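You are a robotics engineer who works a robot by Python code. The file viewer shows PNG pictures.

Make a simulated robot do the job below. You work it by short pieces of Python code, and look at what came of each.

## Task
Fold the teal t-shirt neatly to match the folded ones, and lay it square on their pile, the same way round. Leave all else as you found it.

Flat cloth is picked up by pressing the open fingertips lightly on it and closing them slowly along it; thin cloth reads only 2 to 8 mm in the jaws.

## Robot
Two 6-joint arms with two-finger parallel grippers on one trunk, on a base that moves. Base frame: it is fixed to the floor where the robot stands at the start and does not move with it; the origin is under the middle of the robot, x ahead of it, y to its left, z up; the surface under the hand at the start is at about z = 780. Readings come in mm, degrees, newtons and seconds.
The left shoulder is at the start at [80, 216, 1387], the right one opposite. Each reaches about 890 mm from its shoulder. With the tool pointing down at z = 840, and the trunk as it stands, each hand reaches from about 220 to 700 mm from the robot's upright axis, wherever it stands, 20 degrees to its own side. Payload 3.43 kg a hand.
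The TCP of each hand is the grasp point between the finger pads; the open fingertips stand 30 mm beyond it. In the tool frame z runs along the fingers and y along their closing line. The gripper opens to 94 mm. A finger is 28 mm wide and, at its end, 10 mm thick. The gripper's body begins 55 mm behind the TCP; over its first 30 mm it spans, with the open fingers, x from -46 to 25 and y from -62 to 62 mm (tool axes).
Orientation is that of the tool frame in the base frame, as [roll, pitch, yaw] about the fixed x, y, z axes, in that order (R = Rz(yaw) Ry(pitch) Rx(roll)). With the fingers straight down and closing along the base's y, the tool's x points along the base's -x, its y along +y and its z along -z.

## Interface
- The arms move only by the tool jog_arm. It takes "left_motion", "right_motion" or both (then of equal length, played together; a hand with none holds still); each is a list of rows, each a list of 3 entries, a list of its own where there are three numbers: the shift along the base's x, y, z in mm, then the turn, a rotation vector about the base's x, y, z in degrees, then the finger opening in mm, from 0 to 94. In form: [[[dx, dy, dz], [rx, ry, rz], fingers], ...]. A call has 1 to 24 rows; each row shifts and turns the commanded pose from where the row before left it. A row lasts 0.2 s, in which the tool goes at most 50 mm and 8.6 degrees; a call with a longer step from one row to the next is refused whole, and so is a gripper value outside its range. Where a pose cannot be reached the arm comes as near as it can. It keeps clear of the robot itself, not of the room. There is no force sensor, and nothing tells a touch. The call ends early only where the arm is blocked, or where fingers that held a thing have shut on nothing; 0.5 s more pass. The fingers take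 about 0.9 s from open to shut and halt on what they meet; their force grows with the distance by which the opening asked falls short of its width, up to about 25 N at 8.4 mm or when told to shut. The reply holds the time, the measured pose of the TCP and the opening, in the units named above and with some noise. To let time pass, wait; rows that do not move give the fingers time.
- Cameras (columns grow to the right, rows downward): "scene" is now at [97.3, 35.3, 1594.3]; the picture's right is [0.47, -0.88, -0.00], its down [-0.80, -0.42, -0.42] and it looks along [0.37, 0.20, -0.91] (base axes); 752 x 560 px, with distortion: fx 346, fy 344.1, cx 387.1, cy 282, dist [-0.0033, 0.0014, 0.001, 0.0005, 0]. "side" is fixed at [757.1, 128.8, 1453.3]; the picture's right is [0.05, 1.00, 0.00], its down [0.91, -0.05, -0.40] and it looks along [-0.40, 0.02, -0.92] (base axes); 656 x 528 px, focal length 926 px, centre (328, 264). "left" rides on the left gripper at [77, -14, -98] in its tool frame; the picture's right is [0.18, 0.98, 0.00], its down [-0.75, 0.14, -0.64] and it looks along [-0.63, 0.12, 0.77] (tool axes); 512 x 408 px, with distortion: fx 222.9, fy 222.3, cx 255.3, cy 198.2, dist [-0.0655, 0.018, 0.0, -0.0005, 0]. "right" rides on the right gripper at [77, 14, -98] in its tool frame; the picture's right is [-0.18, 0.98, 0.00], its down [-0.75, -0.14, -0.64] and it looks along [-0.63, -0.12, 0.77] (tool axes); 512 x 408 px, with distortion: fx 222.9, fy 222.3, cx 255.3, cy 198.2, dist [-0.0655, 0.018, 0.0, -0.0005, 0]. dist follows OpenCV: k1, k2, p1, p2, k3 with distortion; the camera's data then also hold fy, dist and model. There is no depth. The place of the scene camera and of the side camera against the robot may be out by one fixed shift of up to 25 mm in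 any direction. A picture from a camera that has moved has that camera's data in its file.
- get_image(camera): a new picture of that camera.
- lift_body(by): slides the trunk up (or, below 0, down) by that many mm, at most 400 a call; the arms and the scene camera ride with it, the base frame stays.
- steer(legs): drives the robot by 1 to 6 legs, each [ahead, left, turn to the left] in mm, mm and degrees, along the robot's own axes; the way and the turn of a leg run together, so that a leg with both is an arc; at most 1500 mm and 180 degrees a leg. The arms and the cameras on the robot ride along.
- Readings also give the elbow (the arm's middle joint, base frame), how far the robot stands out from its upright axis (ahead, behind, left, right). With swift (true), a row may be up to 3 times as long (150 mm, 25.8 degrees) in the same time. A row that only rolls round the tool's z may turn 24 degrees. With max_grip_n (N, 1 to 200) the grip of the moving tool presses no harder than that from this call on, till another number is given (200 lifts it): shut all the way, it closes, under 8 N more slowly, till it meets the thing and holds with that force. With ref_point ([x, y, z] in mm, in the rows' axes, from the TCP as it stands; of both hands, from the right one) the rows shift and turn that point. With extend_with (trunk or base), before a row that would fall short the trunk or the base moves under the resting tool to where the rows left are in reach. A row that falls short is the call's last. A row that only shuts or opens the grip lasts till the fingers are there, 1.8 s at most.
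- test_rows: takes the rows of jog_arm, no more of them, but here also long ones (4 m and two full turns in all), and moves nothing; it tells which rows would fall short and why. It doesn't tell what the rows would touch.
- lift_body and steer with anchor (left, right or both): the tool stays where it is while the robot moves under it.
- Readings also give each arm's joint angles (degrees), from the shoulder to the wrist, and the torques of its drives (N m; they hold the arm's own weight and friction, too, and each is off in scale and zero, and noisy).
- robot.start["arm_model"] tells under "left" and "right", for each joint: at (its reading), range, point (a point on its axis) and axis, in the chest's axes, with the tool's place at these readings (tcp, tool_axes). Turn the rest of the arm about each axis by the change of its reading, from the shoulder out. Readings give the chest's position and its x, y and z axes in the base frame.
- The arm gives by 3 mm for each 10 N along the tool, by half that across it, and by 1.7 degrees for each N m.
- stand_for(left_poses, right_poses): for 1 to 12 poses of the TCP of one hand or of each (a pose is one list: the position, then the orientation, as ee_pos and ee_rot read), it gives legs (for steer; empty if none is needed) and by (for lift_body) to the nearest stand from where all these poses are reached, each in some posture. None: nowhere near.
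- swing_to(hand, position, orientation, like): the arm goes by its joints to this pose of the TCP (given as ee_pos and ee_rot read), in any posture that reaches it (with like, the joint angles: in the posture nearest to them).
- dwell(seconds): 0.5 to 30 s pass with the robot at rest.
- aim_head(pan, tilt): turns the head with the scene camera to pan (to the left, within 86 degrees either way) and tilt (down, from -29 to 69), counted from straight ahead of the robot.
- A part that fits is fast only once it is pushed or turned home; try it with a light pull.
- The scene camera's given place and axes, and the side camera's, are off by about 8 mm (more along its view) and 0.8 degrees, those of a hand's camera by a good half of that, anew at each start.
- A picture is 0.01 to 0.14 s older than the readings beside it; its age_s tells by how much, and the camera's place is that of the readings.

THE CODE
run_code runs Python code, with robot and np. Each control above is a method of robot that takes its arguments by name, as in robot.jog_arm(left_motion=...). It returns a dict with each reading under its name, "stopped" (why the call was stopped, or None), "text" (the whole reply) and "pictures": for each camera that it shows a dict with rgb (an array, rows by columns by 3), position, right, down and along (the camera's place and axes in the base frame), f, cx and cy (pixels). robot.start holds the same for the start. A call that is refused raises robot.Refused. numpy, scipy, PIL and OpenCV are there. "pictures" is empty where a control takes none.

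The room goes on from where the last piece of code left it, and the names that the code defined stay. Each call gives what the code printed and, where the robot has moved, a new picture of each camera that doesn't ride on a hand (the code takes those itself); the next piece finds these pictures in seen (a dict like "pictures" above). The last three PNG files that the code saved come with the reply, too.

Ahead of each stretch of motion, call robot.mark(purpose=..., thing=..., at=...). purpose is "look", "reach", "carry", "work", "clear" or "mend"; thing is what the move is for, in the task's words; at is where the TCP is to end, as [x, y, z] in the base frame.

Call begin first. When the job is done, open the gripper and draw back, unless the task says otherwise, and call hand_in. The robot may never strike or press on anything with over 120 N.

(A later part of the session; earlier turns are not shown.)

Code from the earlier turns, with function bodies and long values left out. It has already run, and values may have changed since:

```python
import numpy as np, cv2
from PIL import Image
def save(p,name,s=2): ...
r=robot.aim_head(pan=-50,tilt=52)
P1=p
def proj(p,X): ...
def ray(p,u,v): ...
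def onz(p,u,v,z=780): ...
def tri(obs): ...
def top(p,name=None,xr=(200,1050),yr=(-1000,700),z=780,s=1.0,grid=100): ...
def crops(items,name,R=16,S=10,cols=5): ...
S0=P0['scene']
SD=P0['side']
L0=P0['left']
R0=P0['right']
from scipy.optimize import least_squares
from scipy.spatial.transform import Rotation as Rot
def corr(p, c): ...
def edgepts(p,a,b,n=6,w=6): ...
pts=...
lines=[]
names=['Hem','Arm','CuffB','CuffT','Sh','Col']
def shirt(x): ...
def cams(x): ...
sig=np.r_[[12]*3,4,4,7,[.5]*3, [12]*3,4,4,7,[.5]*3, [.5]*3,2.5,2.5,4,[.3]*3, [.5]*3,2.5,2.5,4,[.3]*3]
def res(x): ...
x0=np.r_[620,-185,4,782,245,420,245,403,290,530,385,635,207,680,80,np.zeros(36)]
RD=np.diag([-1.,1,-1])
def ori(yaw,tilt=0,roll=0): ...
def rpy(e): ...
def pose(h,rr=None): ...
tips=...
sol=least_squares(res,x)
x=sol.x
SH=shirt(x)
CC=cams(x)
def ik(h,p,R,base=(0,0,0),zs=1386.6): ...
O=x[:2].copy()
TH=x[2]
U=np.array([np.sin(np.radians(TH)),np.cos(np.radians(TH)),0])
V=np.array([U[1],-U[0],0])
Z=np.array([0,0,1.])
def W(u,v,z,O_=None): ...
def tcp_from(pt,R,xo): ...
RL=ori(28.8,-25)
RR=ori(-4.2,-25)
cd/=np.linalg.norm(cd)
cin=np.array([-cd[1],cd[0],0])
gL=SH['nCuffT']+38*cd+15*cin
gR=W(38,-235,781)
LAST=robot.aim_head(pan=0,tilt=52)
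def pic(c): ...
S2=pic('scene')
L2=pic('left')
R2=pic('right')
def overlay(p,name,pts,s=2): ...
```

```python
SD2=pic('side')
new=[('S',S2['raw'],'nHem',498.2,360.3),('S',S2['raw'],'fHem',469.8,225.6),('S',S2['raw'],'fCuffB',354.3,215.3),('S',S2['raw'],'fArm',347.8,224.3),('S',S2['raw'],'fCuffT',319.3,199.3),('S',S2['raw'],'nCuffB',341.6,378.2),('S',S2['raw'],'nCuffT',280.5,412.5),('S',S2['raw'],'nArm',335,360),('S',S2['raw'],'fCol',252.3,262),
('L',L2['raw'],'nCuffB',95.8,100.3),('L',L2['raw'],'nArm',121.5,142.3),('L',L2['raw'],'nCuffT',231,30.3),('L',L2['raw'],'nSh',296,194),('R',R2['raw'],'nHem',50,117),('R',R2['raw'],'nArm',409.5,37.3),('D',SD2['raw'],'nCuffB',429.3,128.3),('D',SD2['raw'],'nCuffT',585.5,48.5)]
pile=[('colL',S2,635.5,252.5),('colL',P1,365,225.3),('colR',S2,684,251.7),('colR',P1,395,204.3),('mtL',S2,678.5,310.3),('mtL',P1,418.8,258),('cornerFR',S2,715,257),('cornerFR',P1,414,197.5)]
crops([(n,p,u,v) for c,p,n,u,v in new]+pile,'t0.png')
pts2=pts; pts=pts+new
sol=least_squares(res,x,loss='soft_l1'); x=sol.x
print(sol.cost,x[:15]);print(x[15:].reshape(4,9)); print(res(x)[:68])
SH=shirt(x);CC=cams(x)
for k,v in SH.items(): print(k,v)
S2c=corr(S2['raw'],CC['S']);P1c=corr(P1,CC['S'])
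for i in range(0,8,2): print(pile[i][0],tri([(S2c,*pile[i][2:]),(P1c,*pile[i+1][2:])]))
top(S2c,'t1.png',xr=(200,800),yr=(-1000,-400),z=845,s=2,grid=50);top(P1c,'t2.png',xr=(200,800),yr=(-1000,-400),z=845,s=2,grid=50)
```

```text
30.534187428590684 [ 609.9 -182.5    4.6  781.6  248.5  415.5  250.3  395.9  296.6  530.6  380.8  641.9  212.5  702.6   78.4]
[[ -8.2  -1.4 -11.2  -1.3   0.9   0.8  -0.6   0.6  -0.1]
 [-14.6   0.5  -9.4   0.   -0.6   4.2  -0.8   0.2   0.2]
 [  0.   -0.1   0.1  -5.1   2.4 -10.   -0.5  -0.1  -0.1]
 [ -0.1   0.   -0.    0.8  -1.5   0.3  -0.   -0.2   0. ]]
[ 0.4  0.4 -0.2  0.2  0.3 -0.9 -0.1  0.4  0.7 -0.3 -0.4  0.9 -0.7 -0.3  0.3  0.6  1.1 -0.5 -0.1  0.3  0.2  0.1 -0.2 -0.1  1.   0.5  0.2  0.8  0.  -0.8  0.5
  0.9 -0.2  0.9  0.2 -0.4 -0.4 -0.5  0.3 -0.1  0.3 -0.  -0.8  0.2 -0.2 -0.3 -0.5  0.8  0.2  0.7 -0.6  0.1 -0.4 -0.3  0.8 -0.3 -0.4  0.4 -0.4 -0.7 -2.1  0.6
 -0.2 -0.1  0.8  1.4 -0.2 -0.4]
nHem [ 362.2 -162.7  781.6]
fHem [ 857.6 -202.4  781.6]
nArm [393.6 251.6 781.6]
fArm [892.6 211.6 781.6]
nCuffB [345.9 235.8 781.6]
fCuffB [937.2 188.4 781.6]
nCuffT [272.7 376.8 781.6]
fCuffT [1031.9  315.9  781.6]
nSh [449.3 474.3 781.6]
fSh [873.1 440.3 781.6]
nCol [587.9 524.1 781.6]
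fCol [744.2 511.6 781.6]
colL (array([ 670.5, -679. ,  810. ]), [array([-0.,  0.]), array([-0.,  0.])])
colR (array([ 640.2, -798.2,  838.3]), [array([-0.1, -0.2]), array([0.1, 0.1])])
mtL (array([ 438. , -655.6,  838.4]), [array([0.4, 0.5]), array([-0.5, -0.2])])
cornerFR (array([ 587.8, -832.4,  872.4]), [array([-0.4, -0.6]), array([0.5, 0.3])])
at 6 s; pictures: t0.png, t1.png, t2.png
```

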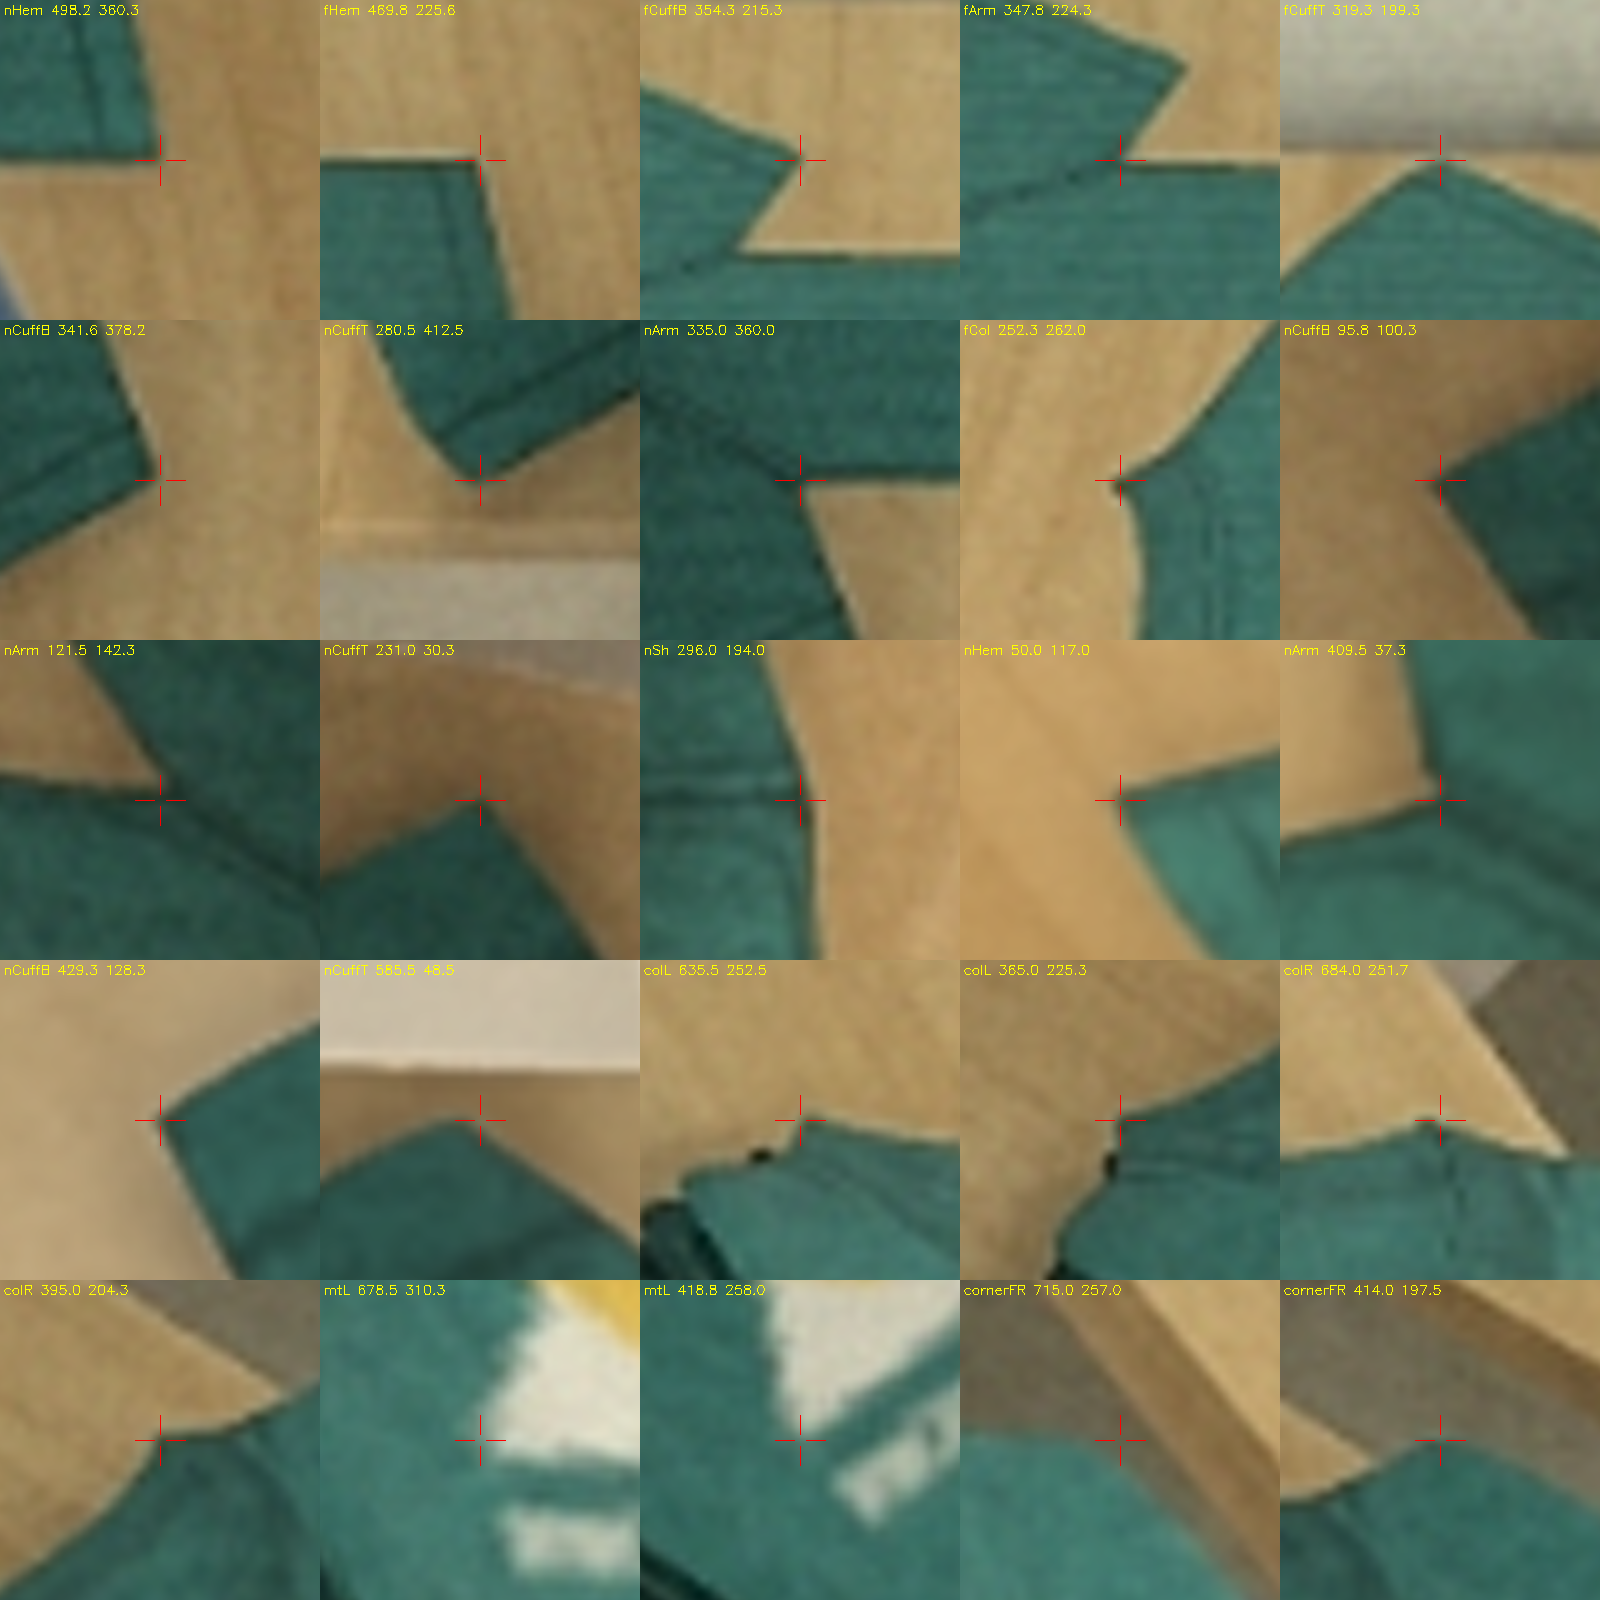

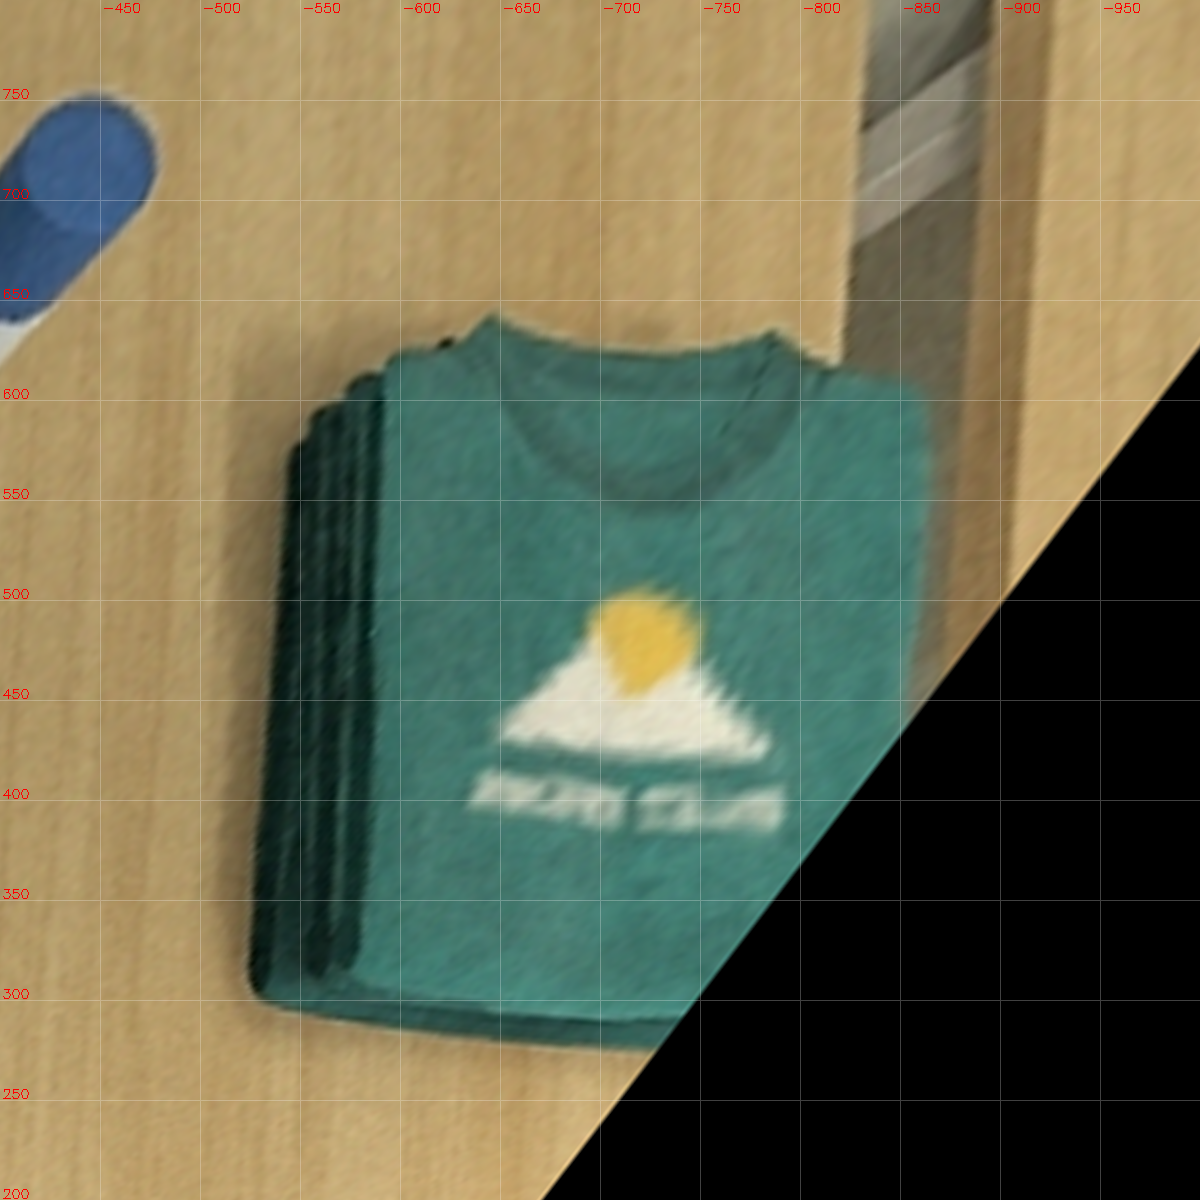

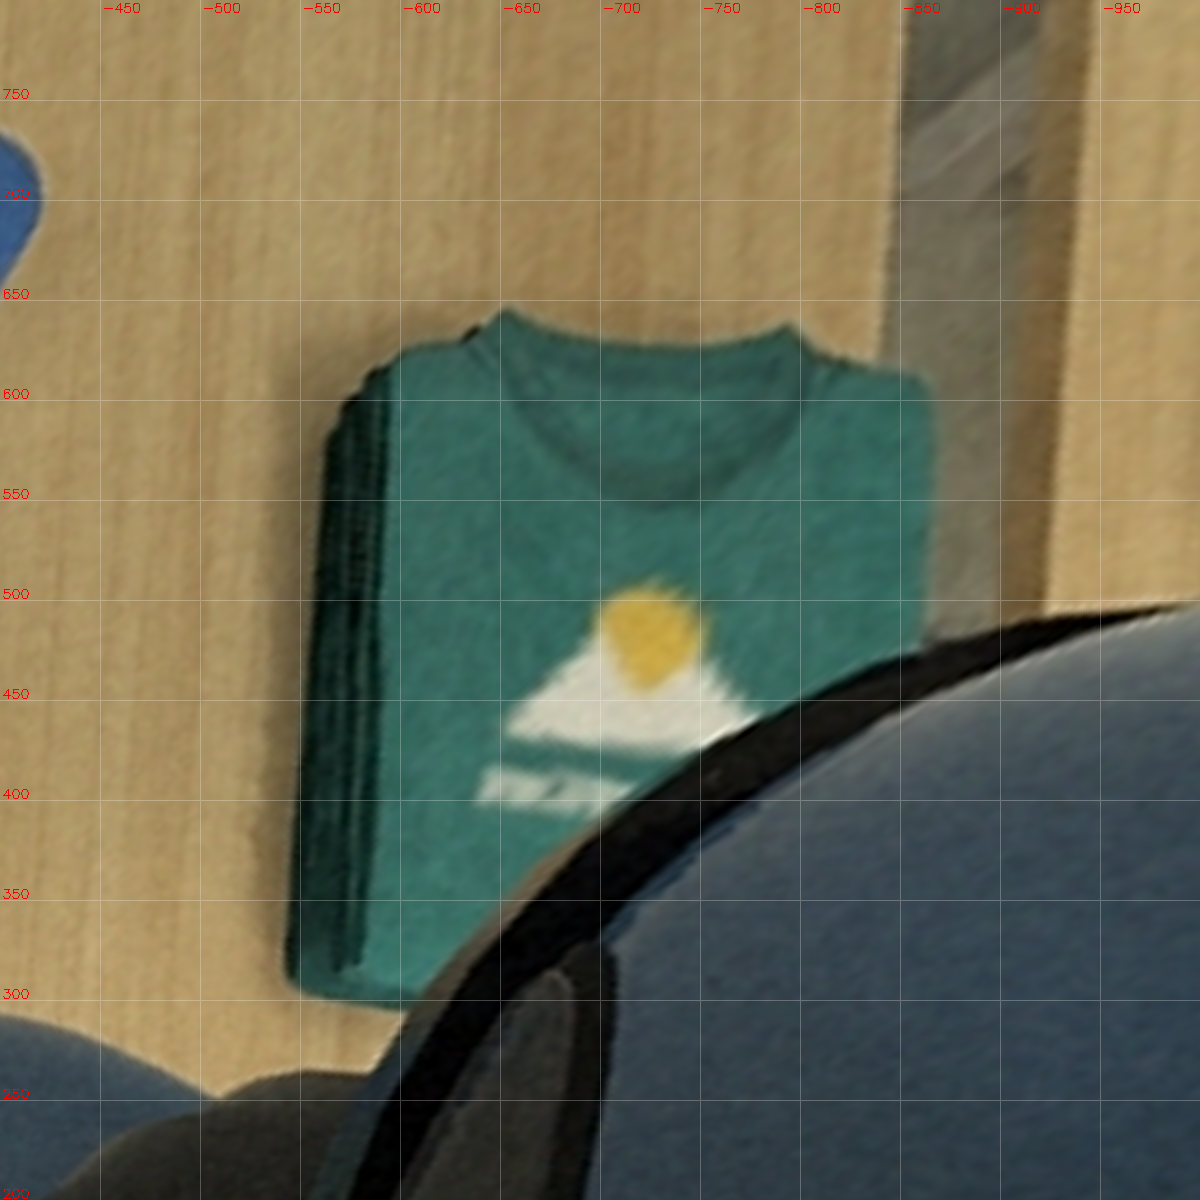

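```python
from scipy.spatial.transform import Slerp
from scipy.interpolate import CubicSpline, PchipInterpolator
O=x[:2].copy(); TH=4.4; U=np.array([np.sin(np.radians(TH)),np.cos(np.radians(TH)),0]); V=np.array([U[1],-U[0],0])
CMD={}
def sync():
    for h in ('left','right'):
        p,R=pose(h); CMD[h]=[p,R,CMD[h][2] if h in CMD else 94]
sync()
def torows(h,seq):
    p,R,_=CMD[h]; rows=[]
    for q,S,g in seq:
        rows.append([[float(a) for a in q-p],[float(a) for a in Rot.from_matrix(S@R.T).as_rotvec(degrees=True)],float(g)]); p,R=q,S
    return rows
def status():
    for h in ('left','right'):
        p,R=pose(h); print(h,p,'err',p-CMD[h][0],'rot',np.round(Rot.from_matrix(R@CMD[h][1].T).as_rotvec(degrees=True),1),'w',LAST[h+'_gripper_width'],'tq',LAST[h+'_joint torques'])
    print('t',LAST['t'],'stopped',LAST['stopped'],'chest',LAST['chest position'],LAST['robot x, y, heading'])
def play(test=False,kw={},**seqs):
    global LAST
    a={h+'_motion':torows(h,s) for h,s in seqs.items()}
    print('rows',[(len(v),round(max(np.linalg.norm(r[0]) for r in v)),round(max(np.linalg.norm(r[1]) for r in v),1)) for v in a.values()])
    if test: print(robot.test_rows(**a)['text']); return
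    LAST=robot.jog_arm(**a,**kw)
    for h,s in seqs.items(): CMD[h]=list(s[-1])
    if LAST['stopped']: print(LAST['text'])
    status()
def ease(n,k=0.7):
    t=np.arange(1,n+1)/n; return (1-k)*t+k*(0.5-0.5*np.cos(np.pi*t))
def path(h,way,n,ts=None,k=0.7,start=None):
    w=[start or CMD[h]]+list(way); P_=np.array([a[0] for a in w])
    if ts is None:
        d=[max(np.linalg.norm(w[i+1][0]-w[i][0]),5*np.degrees(Rot.from_matrix(w[i+1][1]@w[i][1].T).magnitude()),1e-3) for i in range(len(w)-1)]; ts=np.r_[0,np.cumsum(d)]/sum(d)
    ts=np.array(ts,float); ts[-1]=1; s=np.clip(ease(n,k),0,1)
    pos=PchipInterpolator(ts,P_)(s); Rs=Slerp(ts,Rot.from_matrix([a[1] for a in w]))(s).as_matrix(); g=np.interp(s,ts,[a[2] for a in w])
    return list(zip(pos,Rs,g))
cd=(SH['nCuffB']-SH['nCuffT']); cd/=np.linalg.norm(cd); cin=np.array([-cd[1],cd[0],0])
yawL=np.degrees(np.arctan2(cd[0],-cd[1])); print(yawL)
RL=ori(yawL,-25); RR=ori(-TH,-25)
gL=SH['nCuffT']+38*cd+14*cin; gL[2]=787; gR=W(39,-235,787)
pL=tcp_from(gL,RL,13); pR=tcp_from(gR,RR,13)
sl=path('left',[(pL+[0,8,40],RL,46),(pL,RL,46)],9,ts=[0,.75,1]); sr=path('right',[(pR+[3,15,45],RR,46),(pR,RR,46)],9,ts=[0,.78,1])
play(test=True,left=sl,right=sr)
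robot.mark(purpose='reach',thing='near sleeve and hem corner of the teal t-shirt',at=[float(a) for a in pL])
play(left=sl,right=sr)
L3=pic('left');R3=pic('right'); overlay(L3,'t1.png',SH.values());overlay(R3,'t2.png',SH.values())
```

```text
27.445385535441336
rows [(9, 19, np.float64(8.3)), (9, 44, np.float64(5.0))]
every row is in reach
rows [(9, 19, np.float64(8.3)), (9, 44, np.float64(5.0))]
left [302.2 349.2 819.3] err [ 0.4  0.1 -0.4] rot [ 0.2 -0.  -0.1] w 47.6 tq [0.36, 3.53, -0.02, 7.14, -0.25, 0.35, 0.0]
right [ 377.4 -126.   819.1] err [-0.3 -0.5 -0.6] rot [ 0.1 -0.   0.2] w 45.6 tq [-0.09, 8.16, 0.36, 8.57, 0.03, 0.43, 0.11]
t 7.8 stopped None chest [-106.7, 169.0, 1386.4] [-106.2, 163.9, -4.0]
at 8 s; pictures: scene, side, t1.png, t2.png
```

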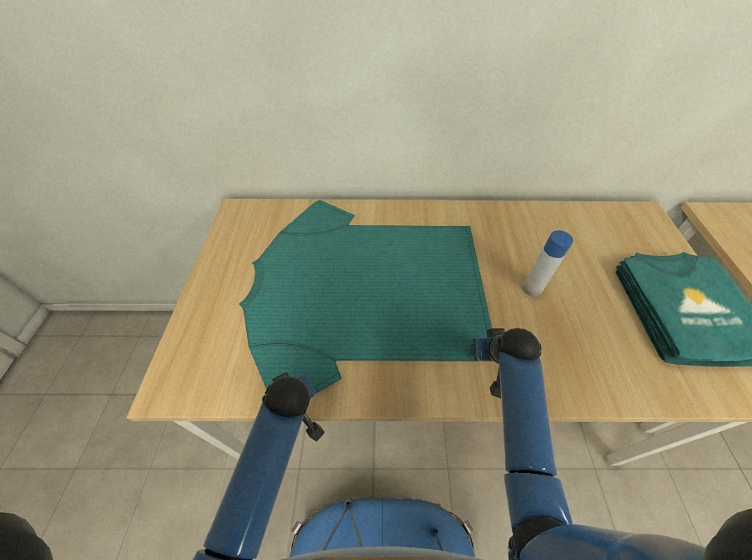

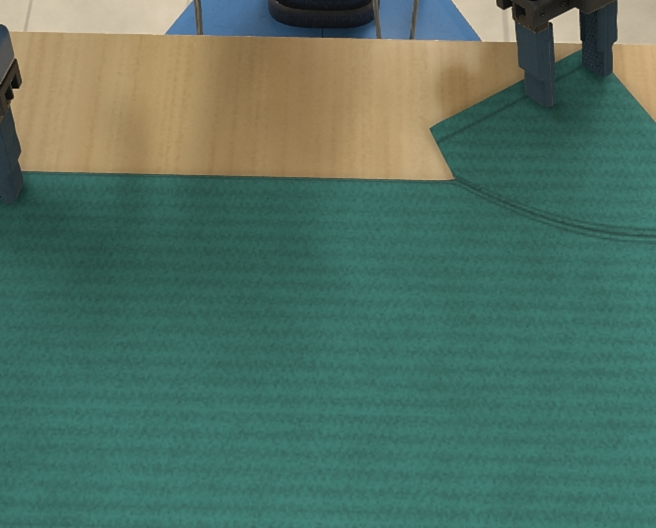

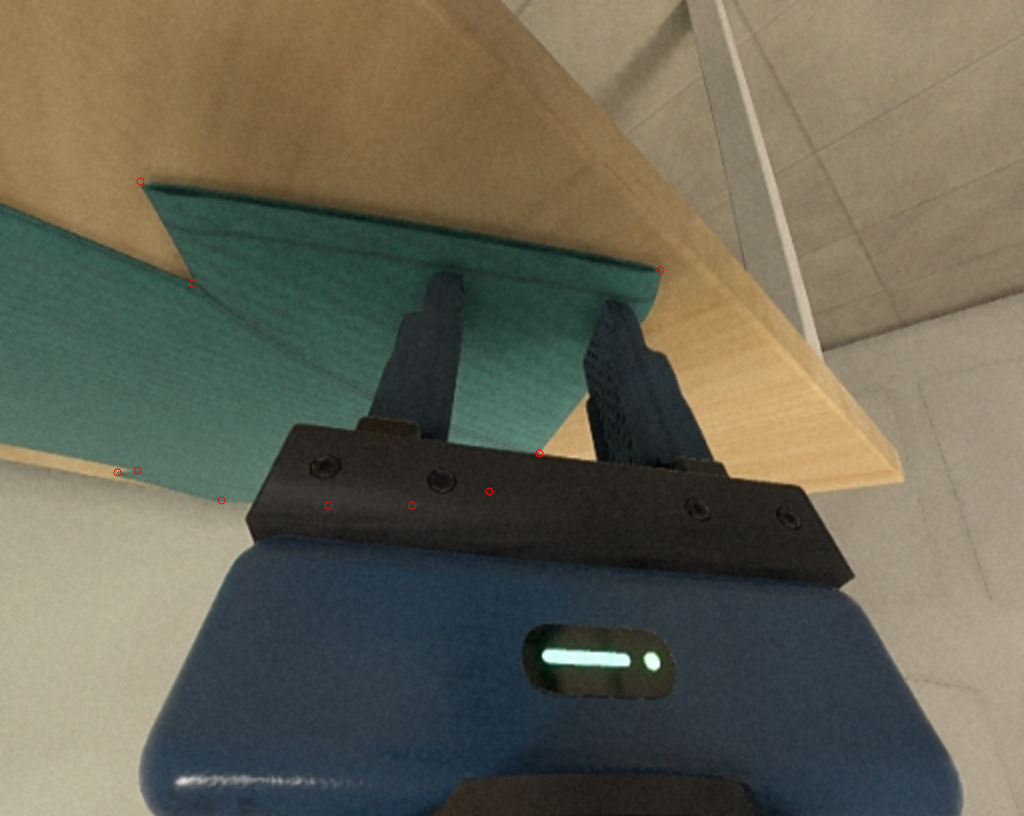

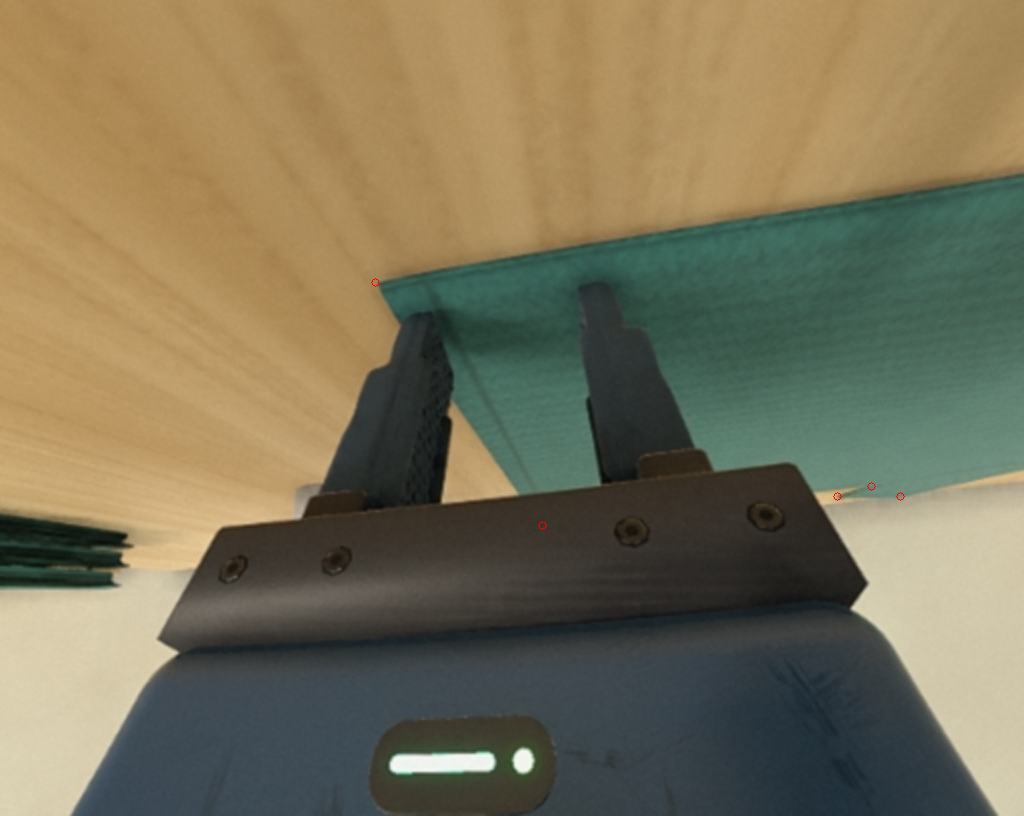

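```python
def rel(h,d,g=None,n=2,k=0.5):
    p,R,g0=CMD[h]; return path(h,[(p+np.array(d,float),R,g0 if g is None else g)],n,k=k)
play(left=rel('left',[0,0,-7.5]),right=rel('right',[0,0,-7.5]))
L3=pic('left');R3=pic('right'); overlay(L3,'t1.png',[]);overlay(R3,'t2.png',[])
```

```text
rows [(2, 4, np.float64(0.0)), (2, 4, np.float64(0.0))]
left [301.9 349.1 814.8] err [0.1 0.  2.6] rot [ 0.  -0.2 -0.2] w 44.9 tq [-0.11, 1.82, 0.05, 5.01, 0.03, 0.01, 0.0]
right [ 377.6 -126.1  815.3] err [-0.1 -0.6  3.1] rot [-0.  -0.4  0.3] w 45.6 tq [0.09, 6.02, 0.35, 5.7, 0.08, 0.06, 0.11]
t 8.5 stopped None chest [-108.3, 169.3, 1386.6] [-106.2, 163.9, -4.0]
at 9 s; pictures: scene, side, t1.png, t2.png
```

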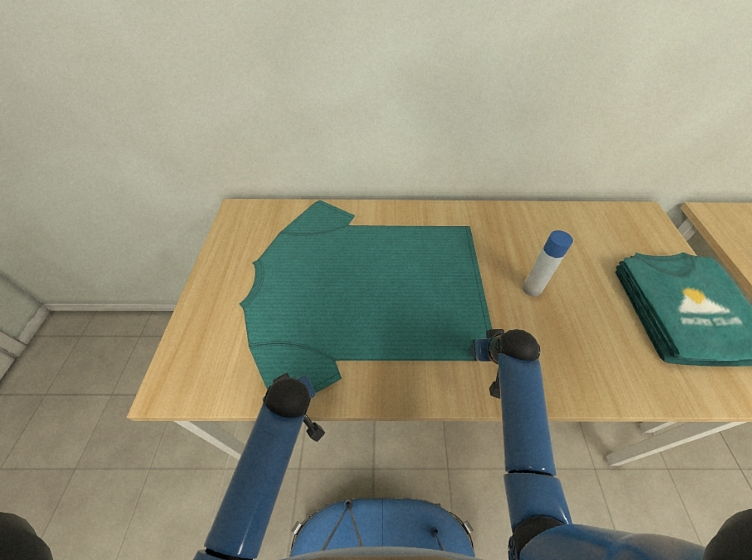

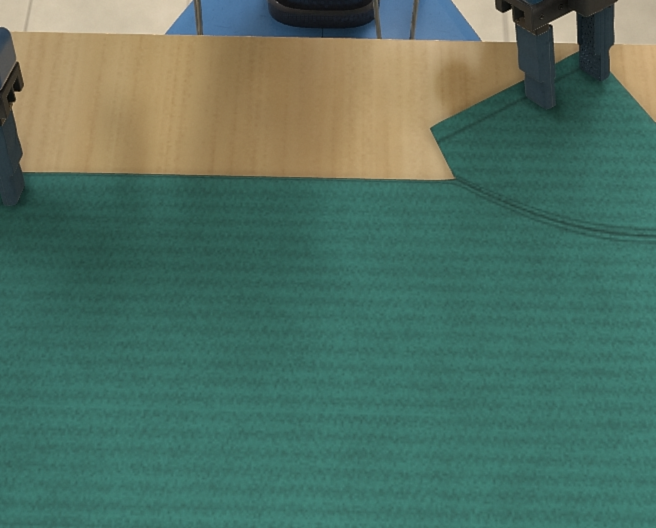

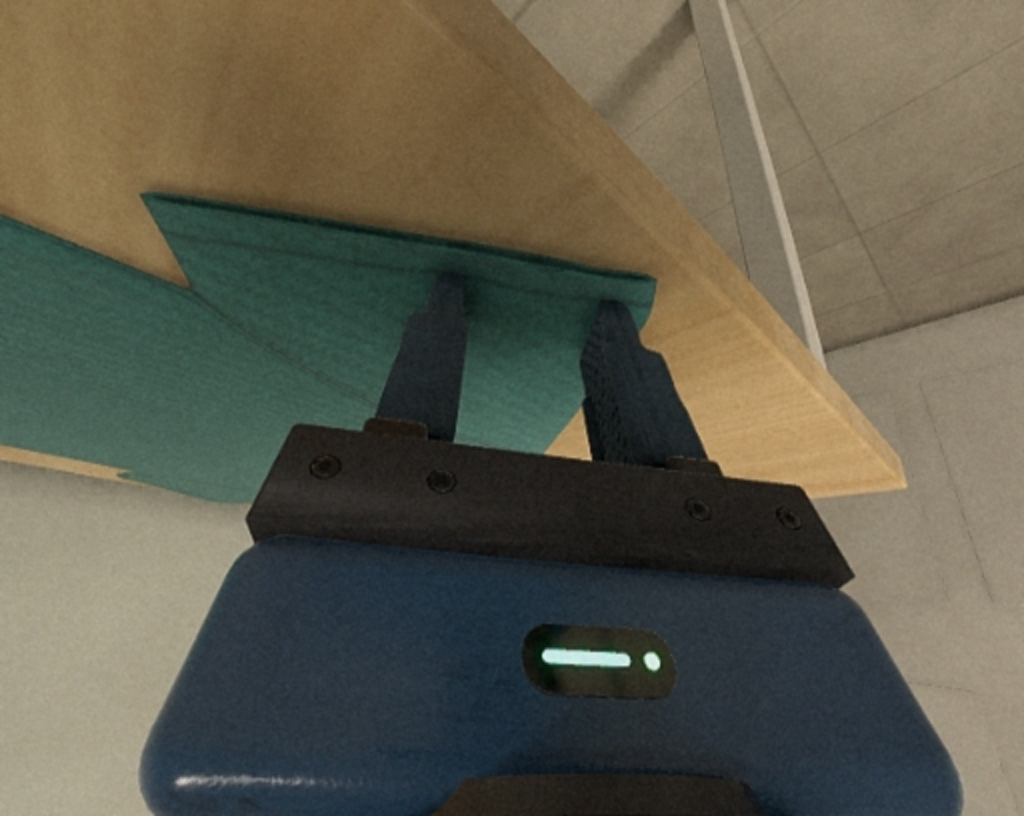

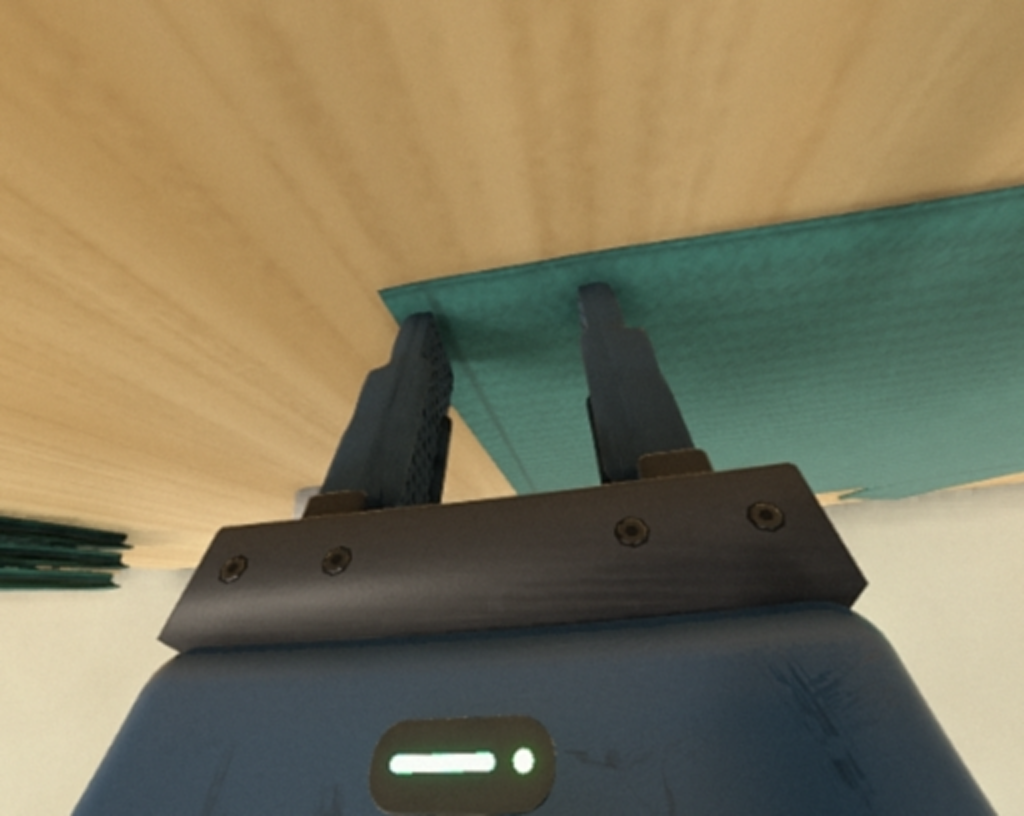

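```python
def pinch(h,side,n=8,dz=1.0,wend=5):
    p,R,g0=CMD[h]; seq=[]
    for i in range(1,n+1):
        g=g0*(1-i/n); lag=max(0,i-0.8)/n
        seq.append((p+side*R[:,1]*(g0-wend)/2*lag+Z*dz*min(1,i/2),R,g))
    seq.append((p+side*R[:,1]*(g0-wend)/2+Z*dz,R,0)); seq.append(seq[-1])
    return seq
robot.mark(purpose='reach',thing='near sleeve and hem corner of the teal t-shirt',at=[311,331,813])
play(left=pinch('left',-1),right=pinch('right',1))
L3=pic('left');R3=pic('right'); overlay(L3,'t1.png',[]);overlay(R3,'t2.png',[])
```

```text
rows [(10, 3, np.float64(0.0)), (10, 3, np.float64(0.0))]
left [310.3 331.  815. ] err [-1.   0.1  1.8] rot [ 0.1 -0.  -0.1] w 5.9 tq [-0.58, 3.6, 0.18, 4.77, 0.3, 0.28, 0.03]
right [ 379.7 -105.5  815.5] err [ 0.4 -0.4  2.3] rot [-0.2 -0.1 -0.2] w 6.6 tq [-0.94, 6.89, 0.08, 5.16, 0.42, -0.09, 0.11]
t 11.1 stopped None chest [-107.9, 169.2, 1386.4] [-106.2, 163.9, -4.0]
at 11 s; pictures: scene, side, t1.png, t2.png
```

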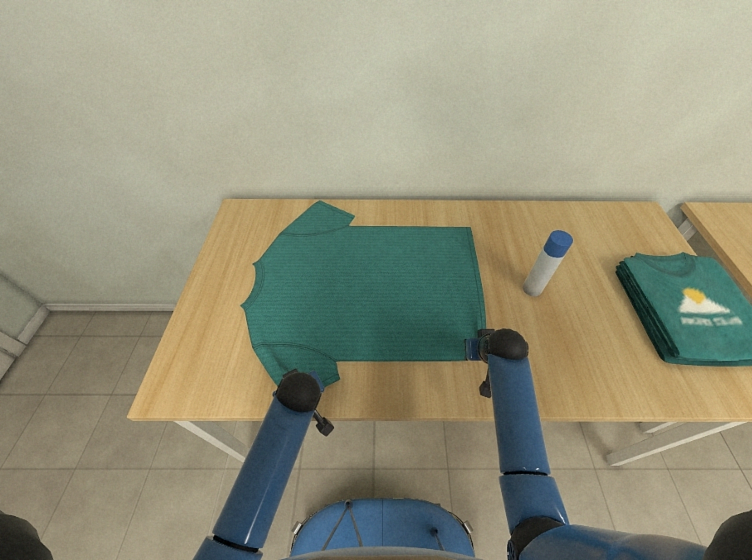

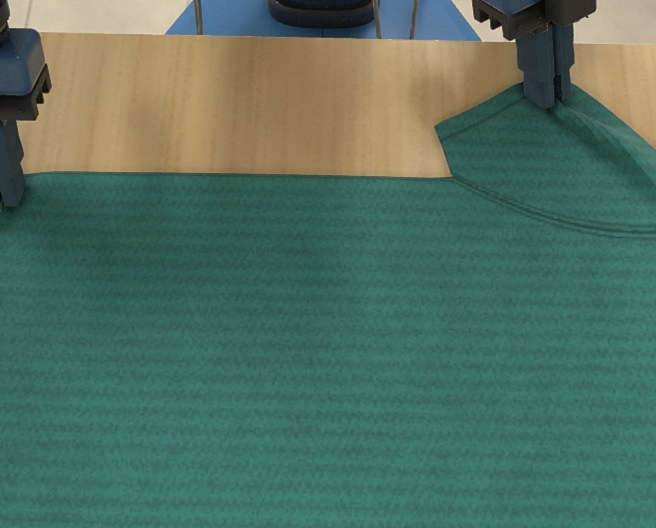

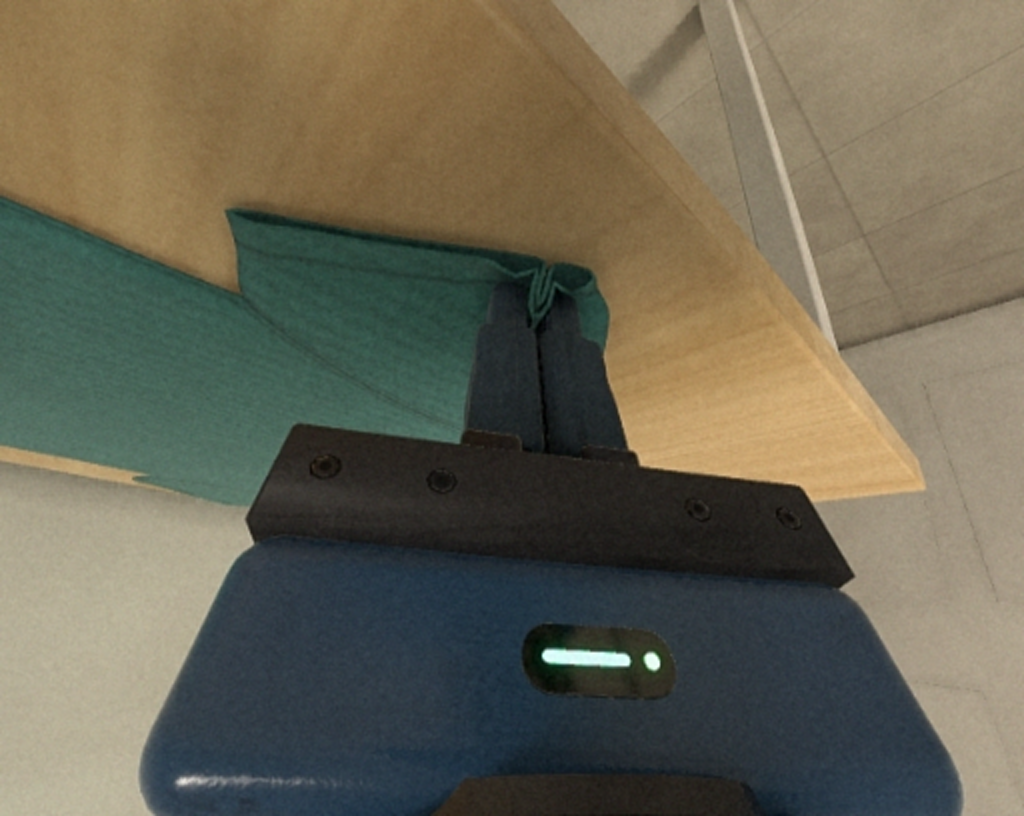

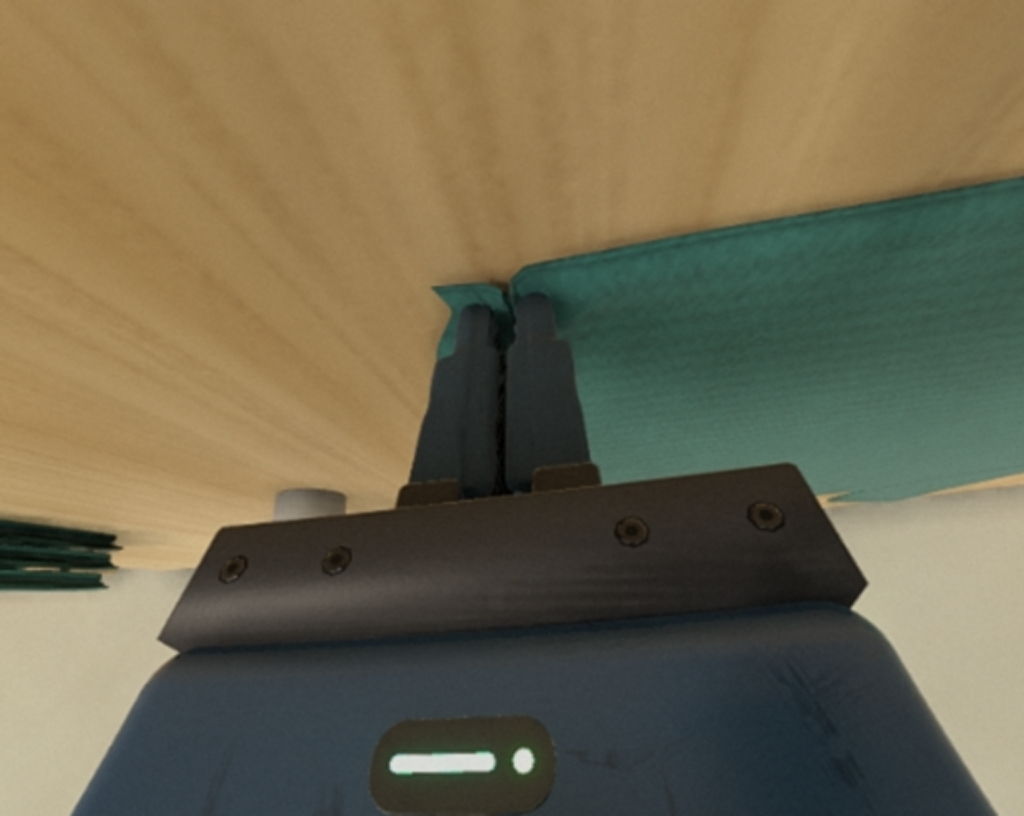

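```python
def tip(h,xo=0): p,R,_=CMD[h]; return p+R@np.array([xo,0,30.])
aL0,aR0=tip('left',-13),tip('right',-13); print(aL0,aR0)
D=-200*V+45*U
RL1=ori(yawL-5,-8);RR1=ori(-TH,-10)
sl=path('left',[(tcp_from(aL0+0.12*D+Z*14,RL,-13),RL,0),(tcp_from(aL0+D+Z*22,RL1,-13),RL1,0)],12)
sr=path('right',[(tcp_from(aR0+0.12*D+Z*10,RR,-13),RR,0),(tcp_from(aR0+D+Z*14,RR1,-13),RR1,0)],12)
print(ik('left',*sl[-1][:2],base=(-107,168,-4.3)),ik('right',*sr[-1][:2],base=(-107,168,-4.3)))
a={'left_motion':torows('left',sl),'right_motion':torows('right',sr)}
t=robot.test_rows(**a)['text'];print(t)
if 'every row is in reach' in t:
    robot.mark(purpose='work',thing='teal t-shirt (draw it closer by its near side)',at=[float(a) for a in sl[-1][0]])
    play(left=sl,right=sr)
    S3=pic('scene'); top(S3,'t0.png',xr=(50,950),yr=(-400,750),z=782,s=1.3,grid=50)
    L3=pic('left');R3=pic('right'); overlay(L3,'t1.png',[]);overlay(R3,'t2.png',[])
```

```text
[333.  342.2 791.5] [ 403.7 -107.   791.5]
{'D': 358, 'yaw': 9, 'wp': 74, 'E': array([-221.,  361., 1089.]), 'W': array([  95.,  385., 1044.]), 'ok': np.True_} {'D': 404, 'yaw': 7, 'wp': 79, 'E': array([-165.,  -59., 1043.]), 'W': array([ 154.,  -43., 1035.]), 'ok': np.True_}
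every row is in reach
rows [(12, 23, np.float64(2.4)), (12, 23, np.float64(2.0))]
left [121.2 394.9 841.5] err [-0.1 -1.   0.1] rot [ 0.1  0.1 -0.1] w 3.9 tq [-0.27, -3.38, 0.2, 6.67, -0.17, 0.0, 0.04]
right [189.7 -45.3 832.4] err [-0.   0.1 -0.4] rot [ 0.2 -0.1  0. ] w 3.1 tq [0.61, 1.58, 0.45, 7.54, 0.15, 0.05, 0.0]
t 14.0 stopped None chest [-106.7, 168.8, 1386.4] [-106.2, 163.9, -4.0]
at 14 s; pictures: scene, side, t0.png, t1.png, t2.png
```

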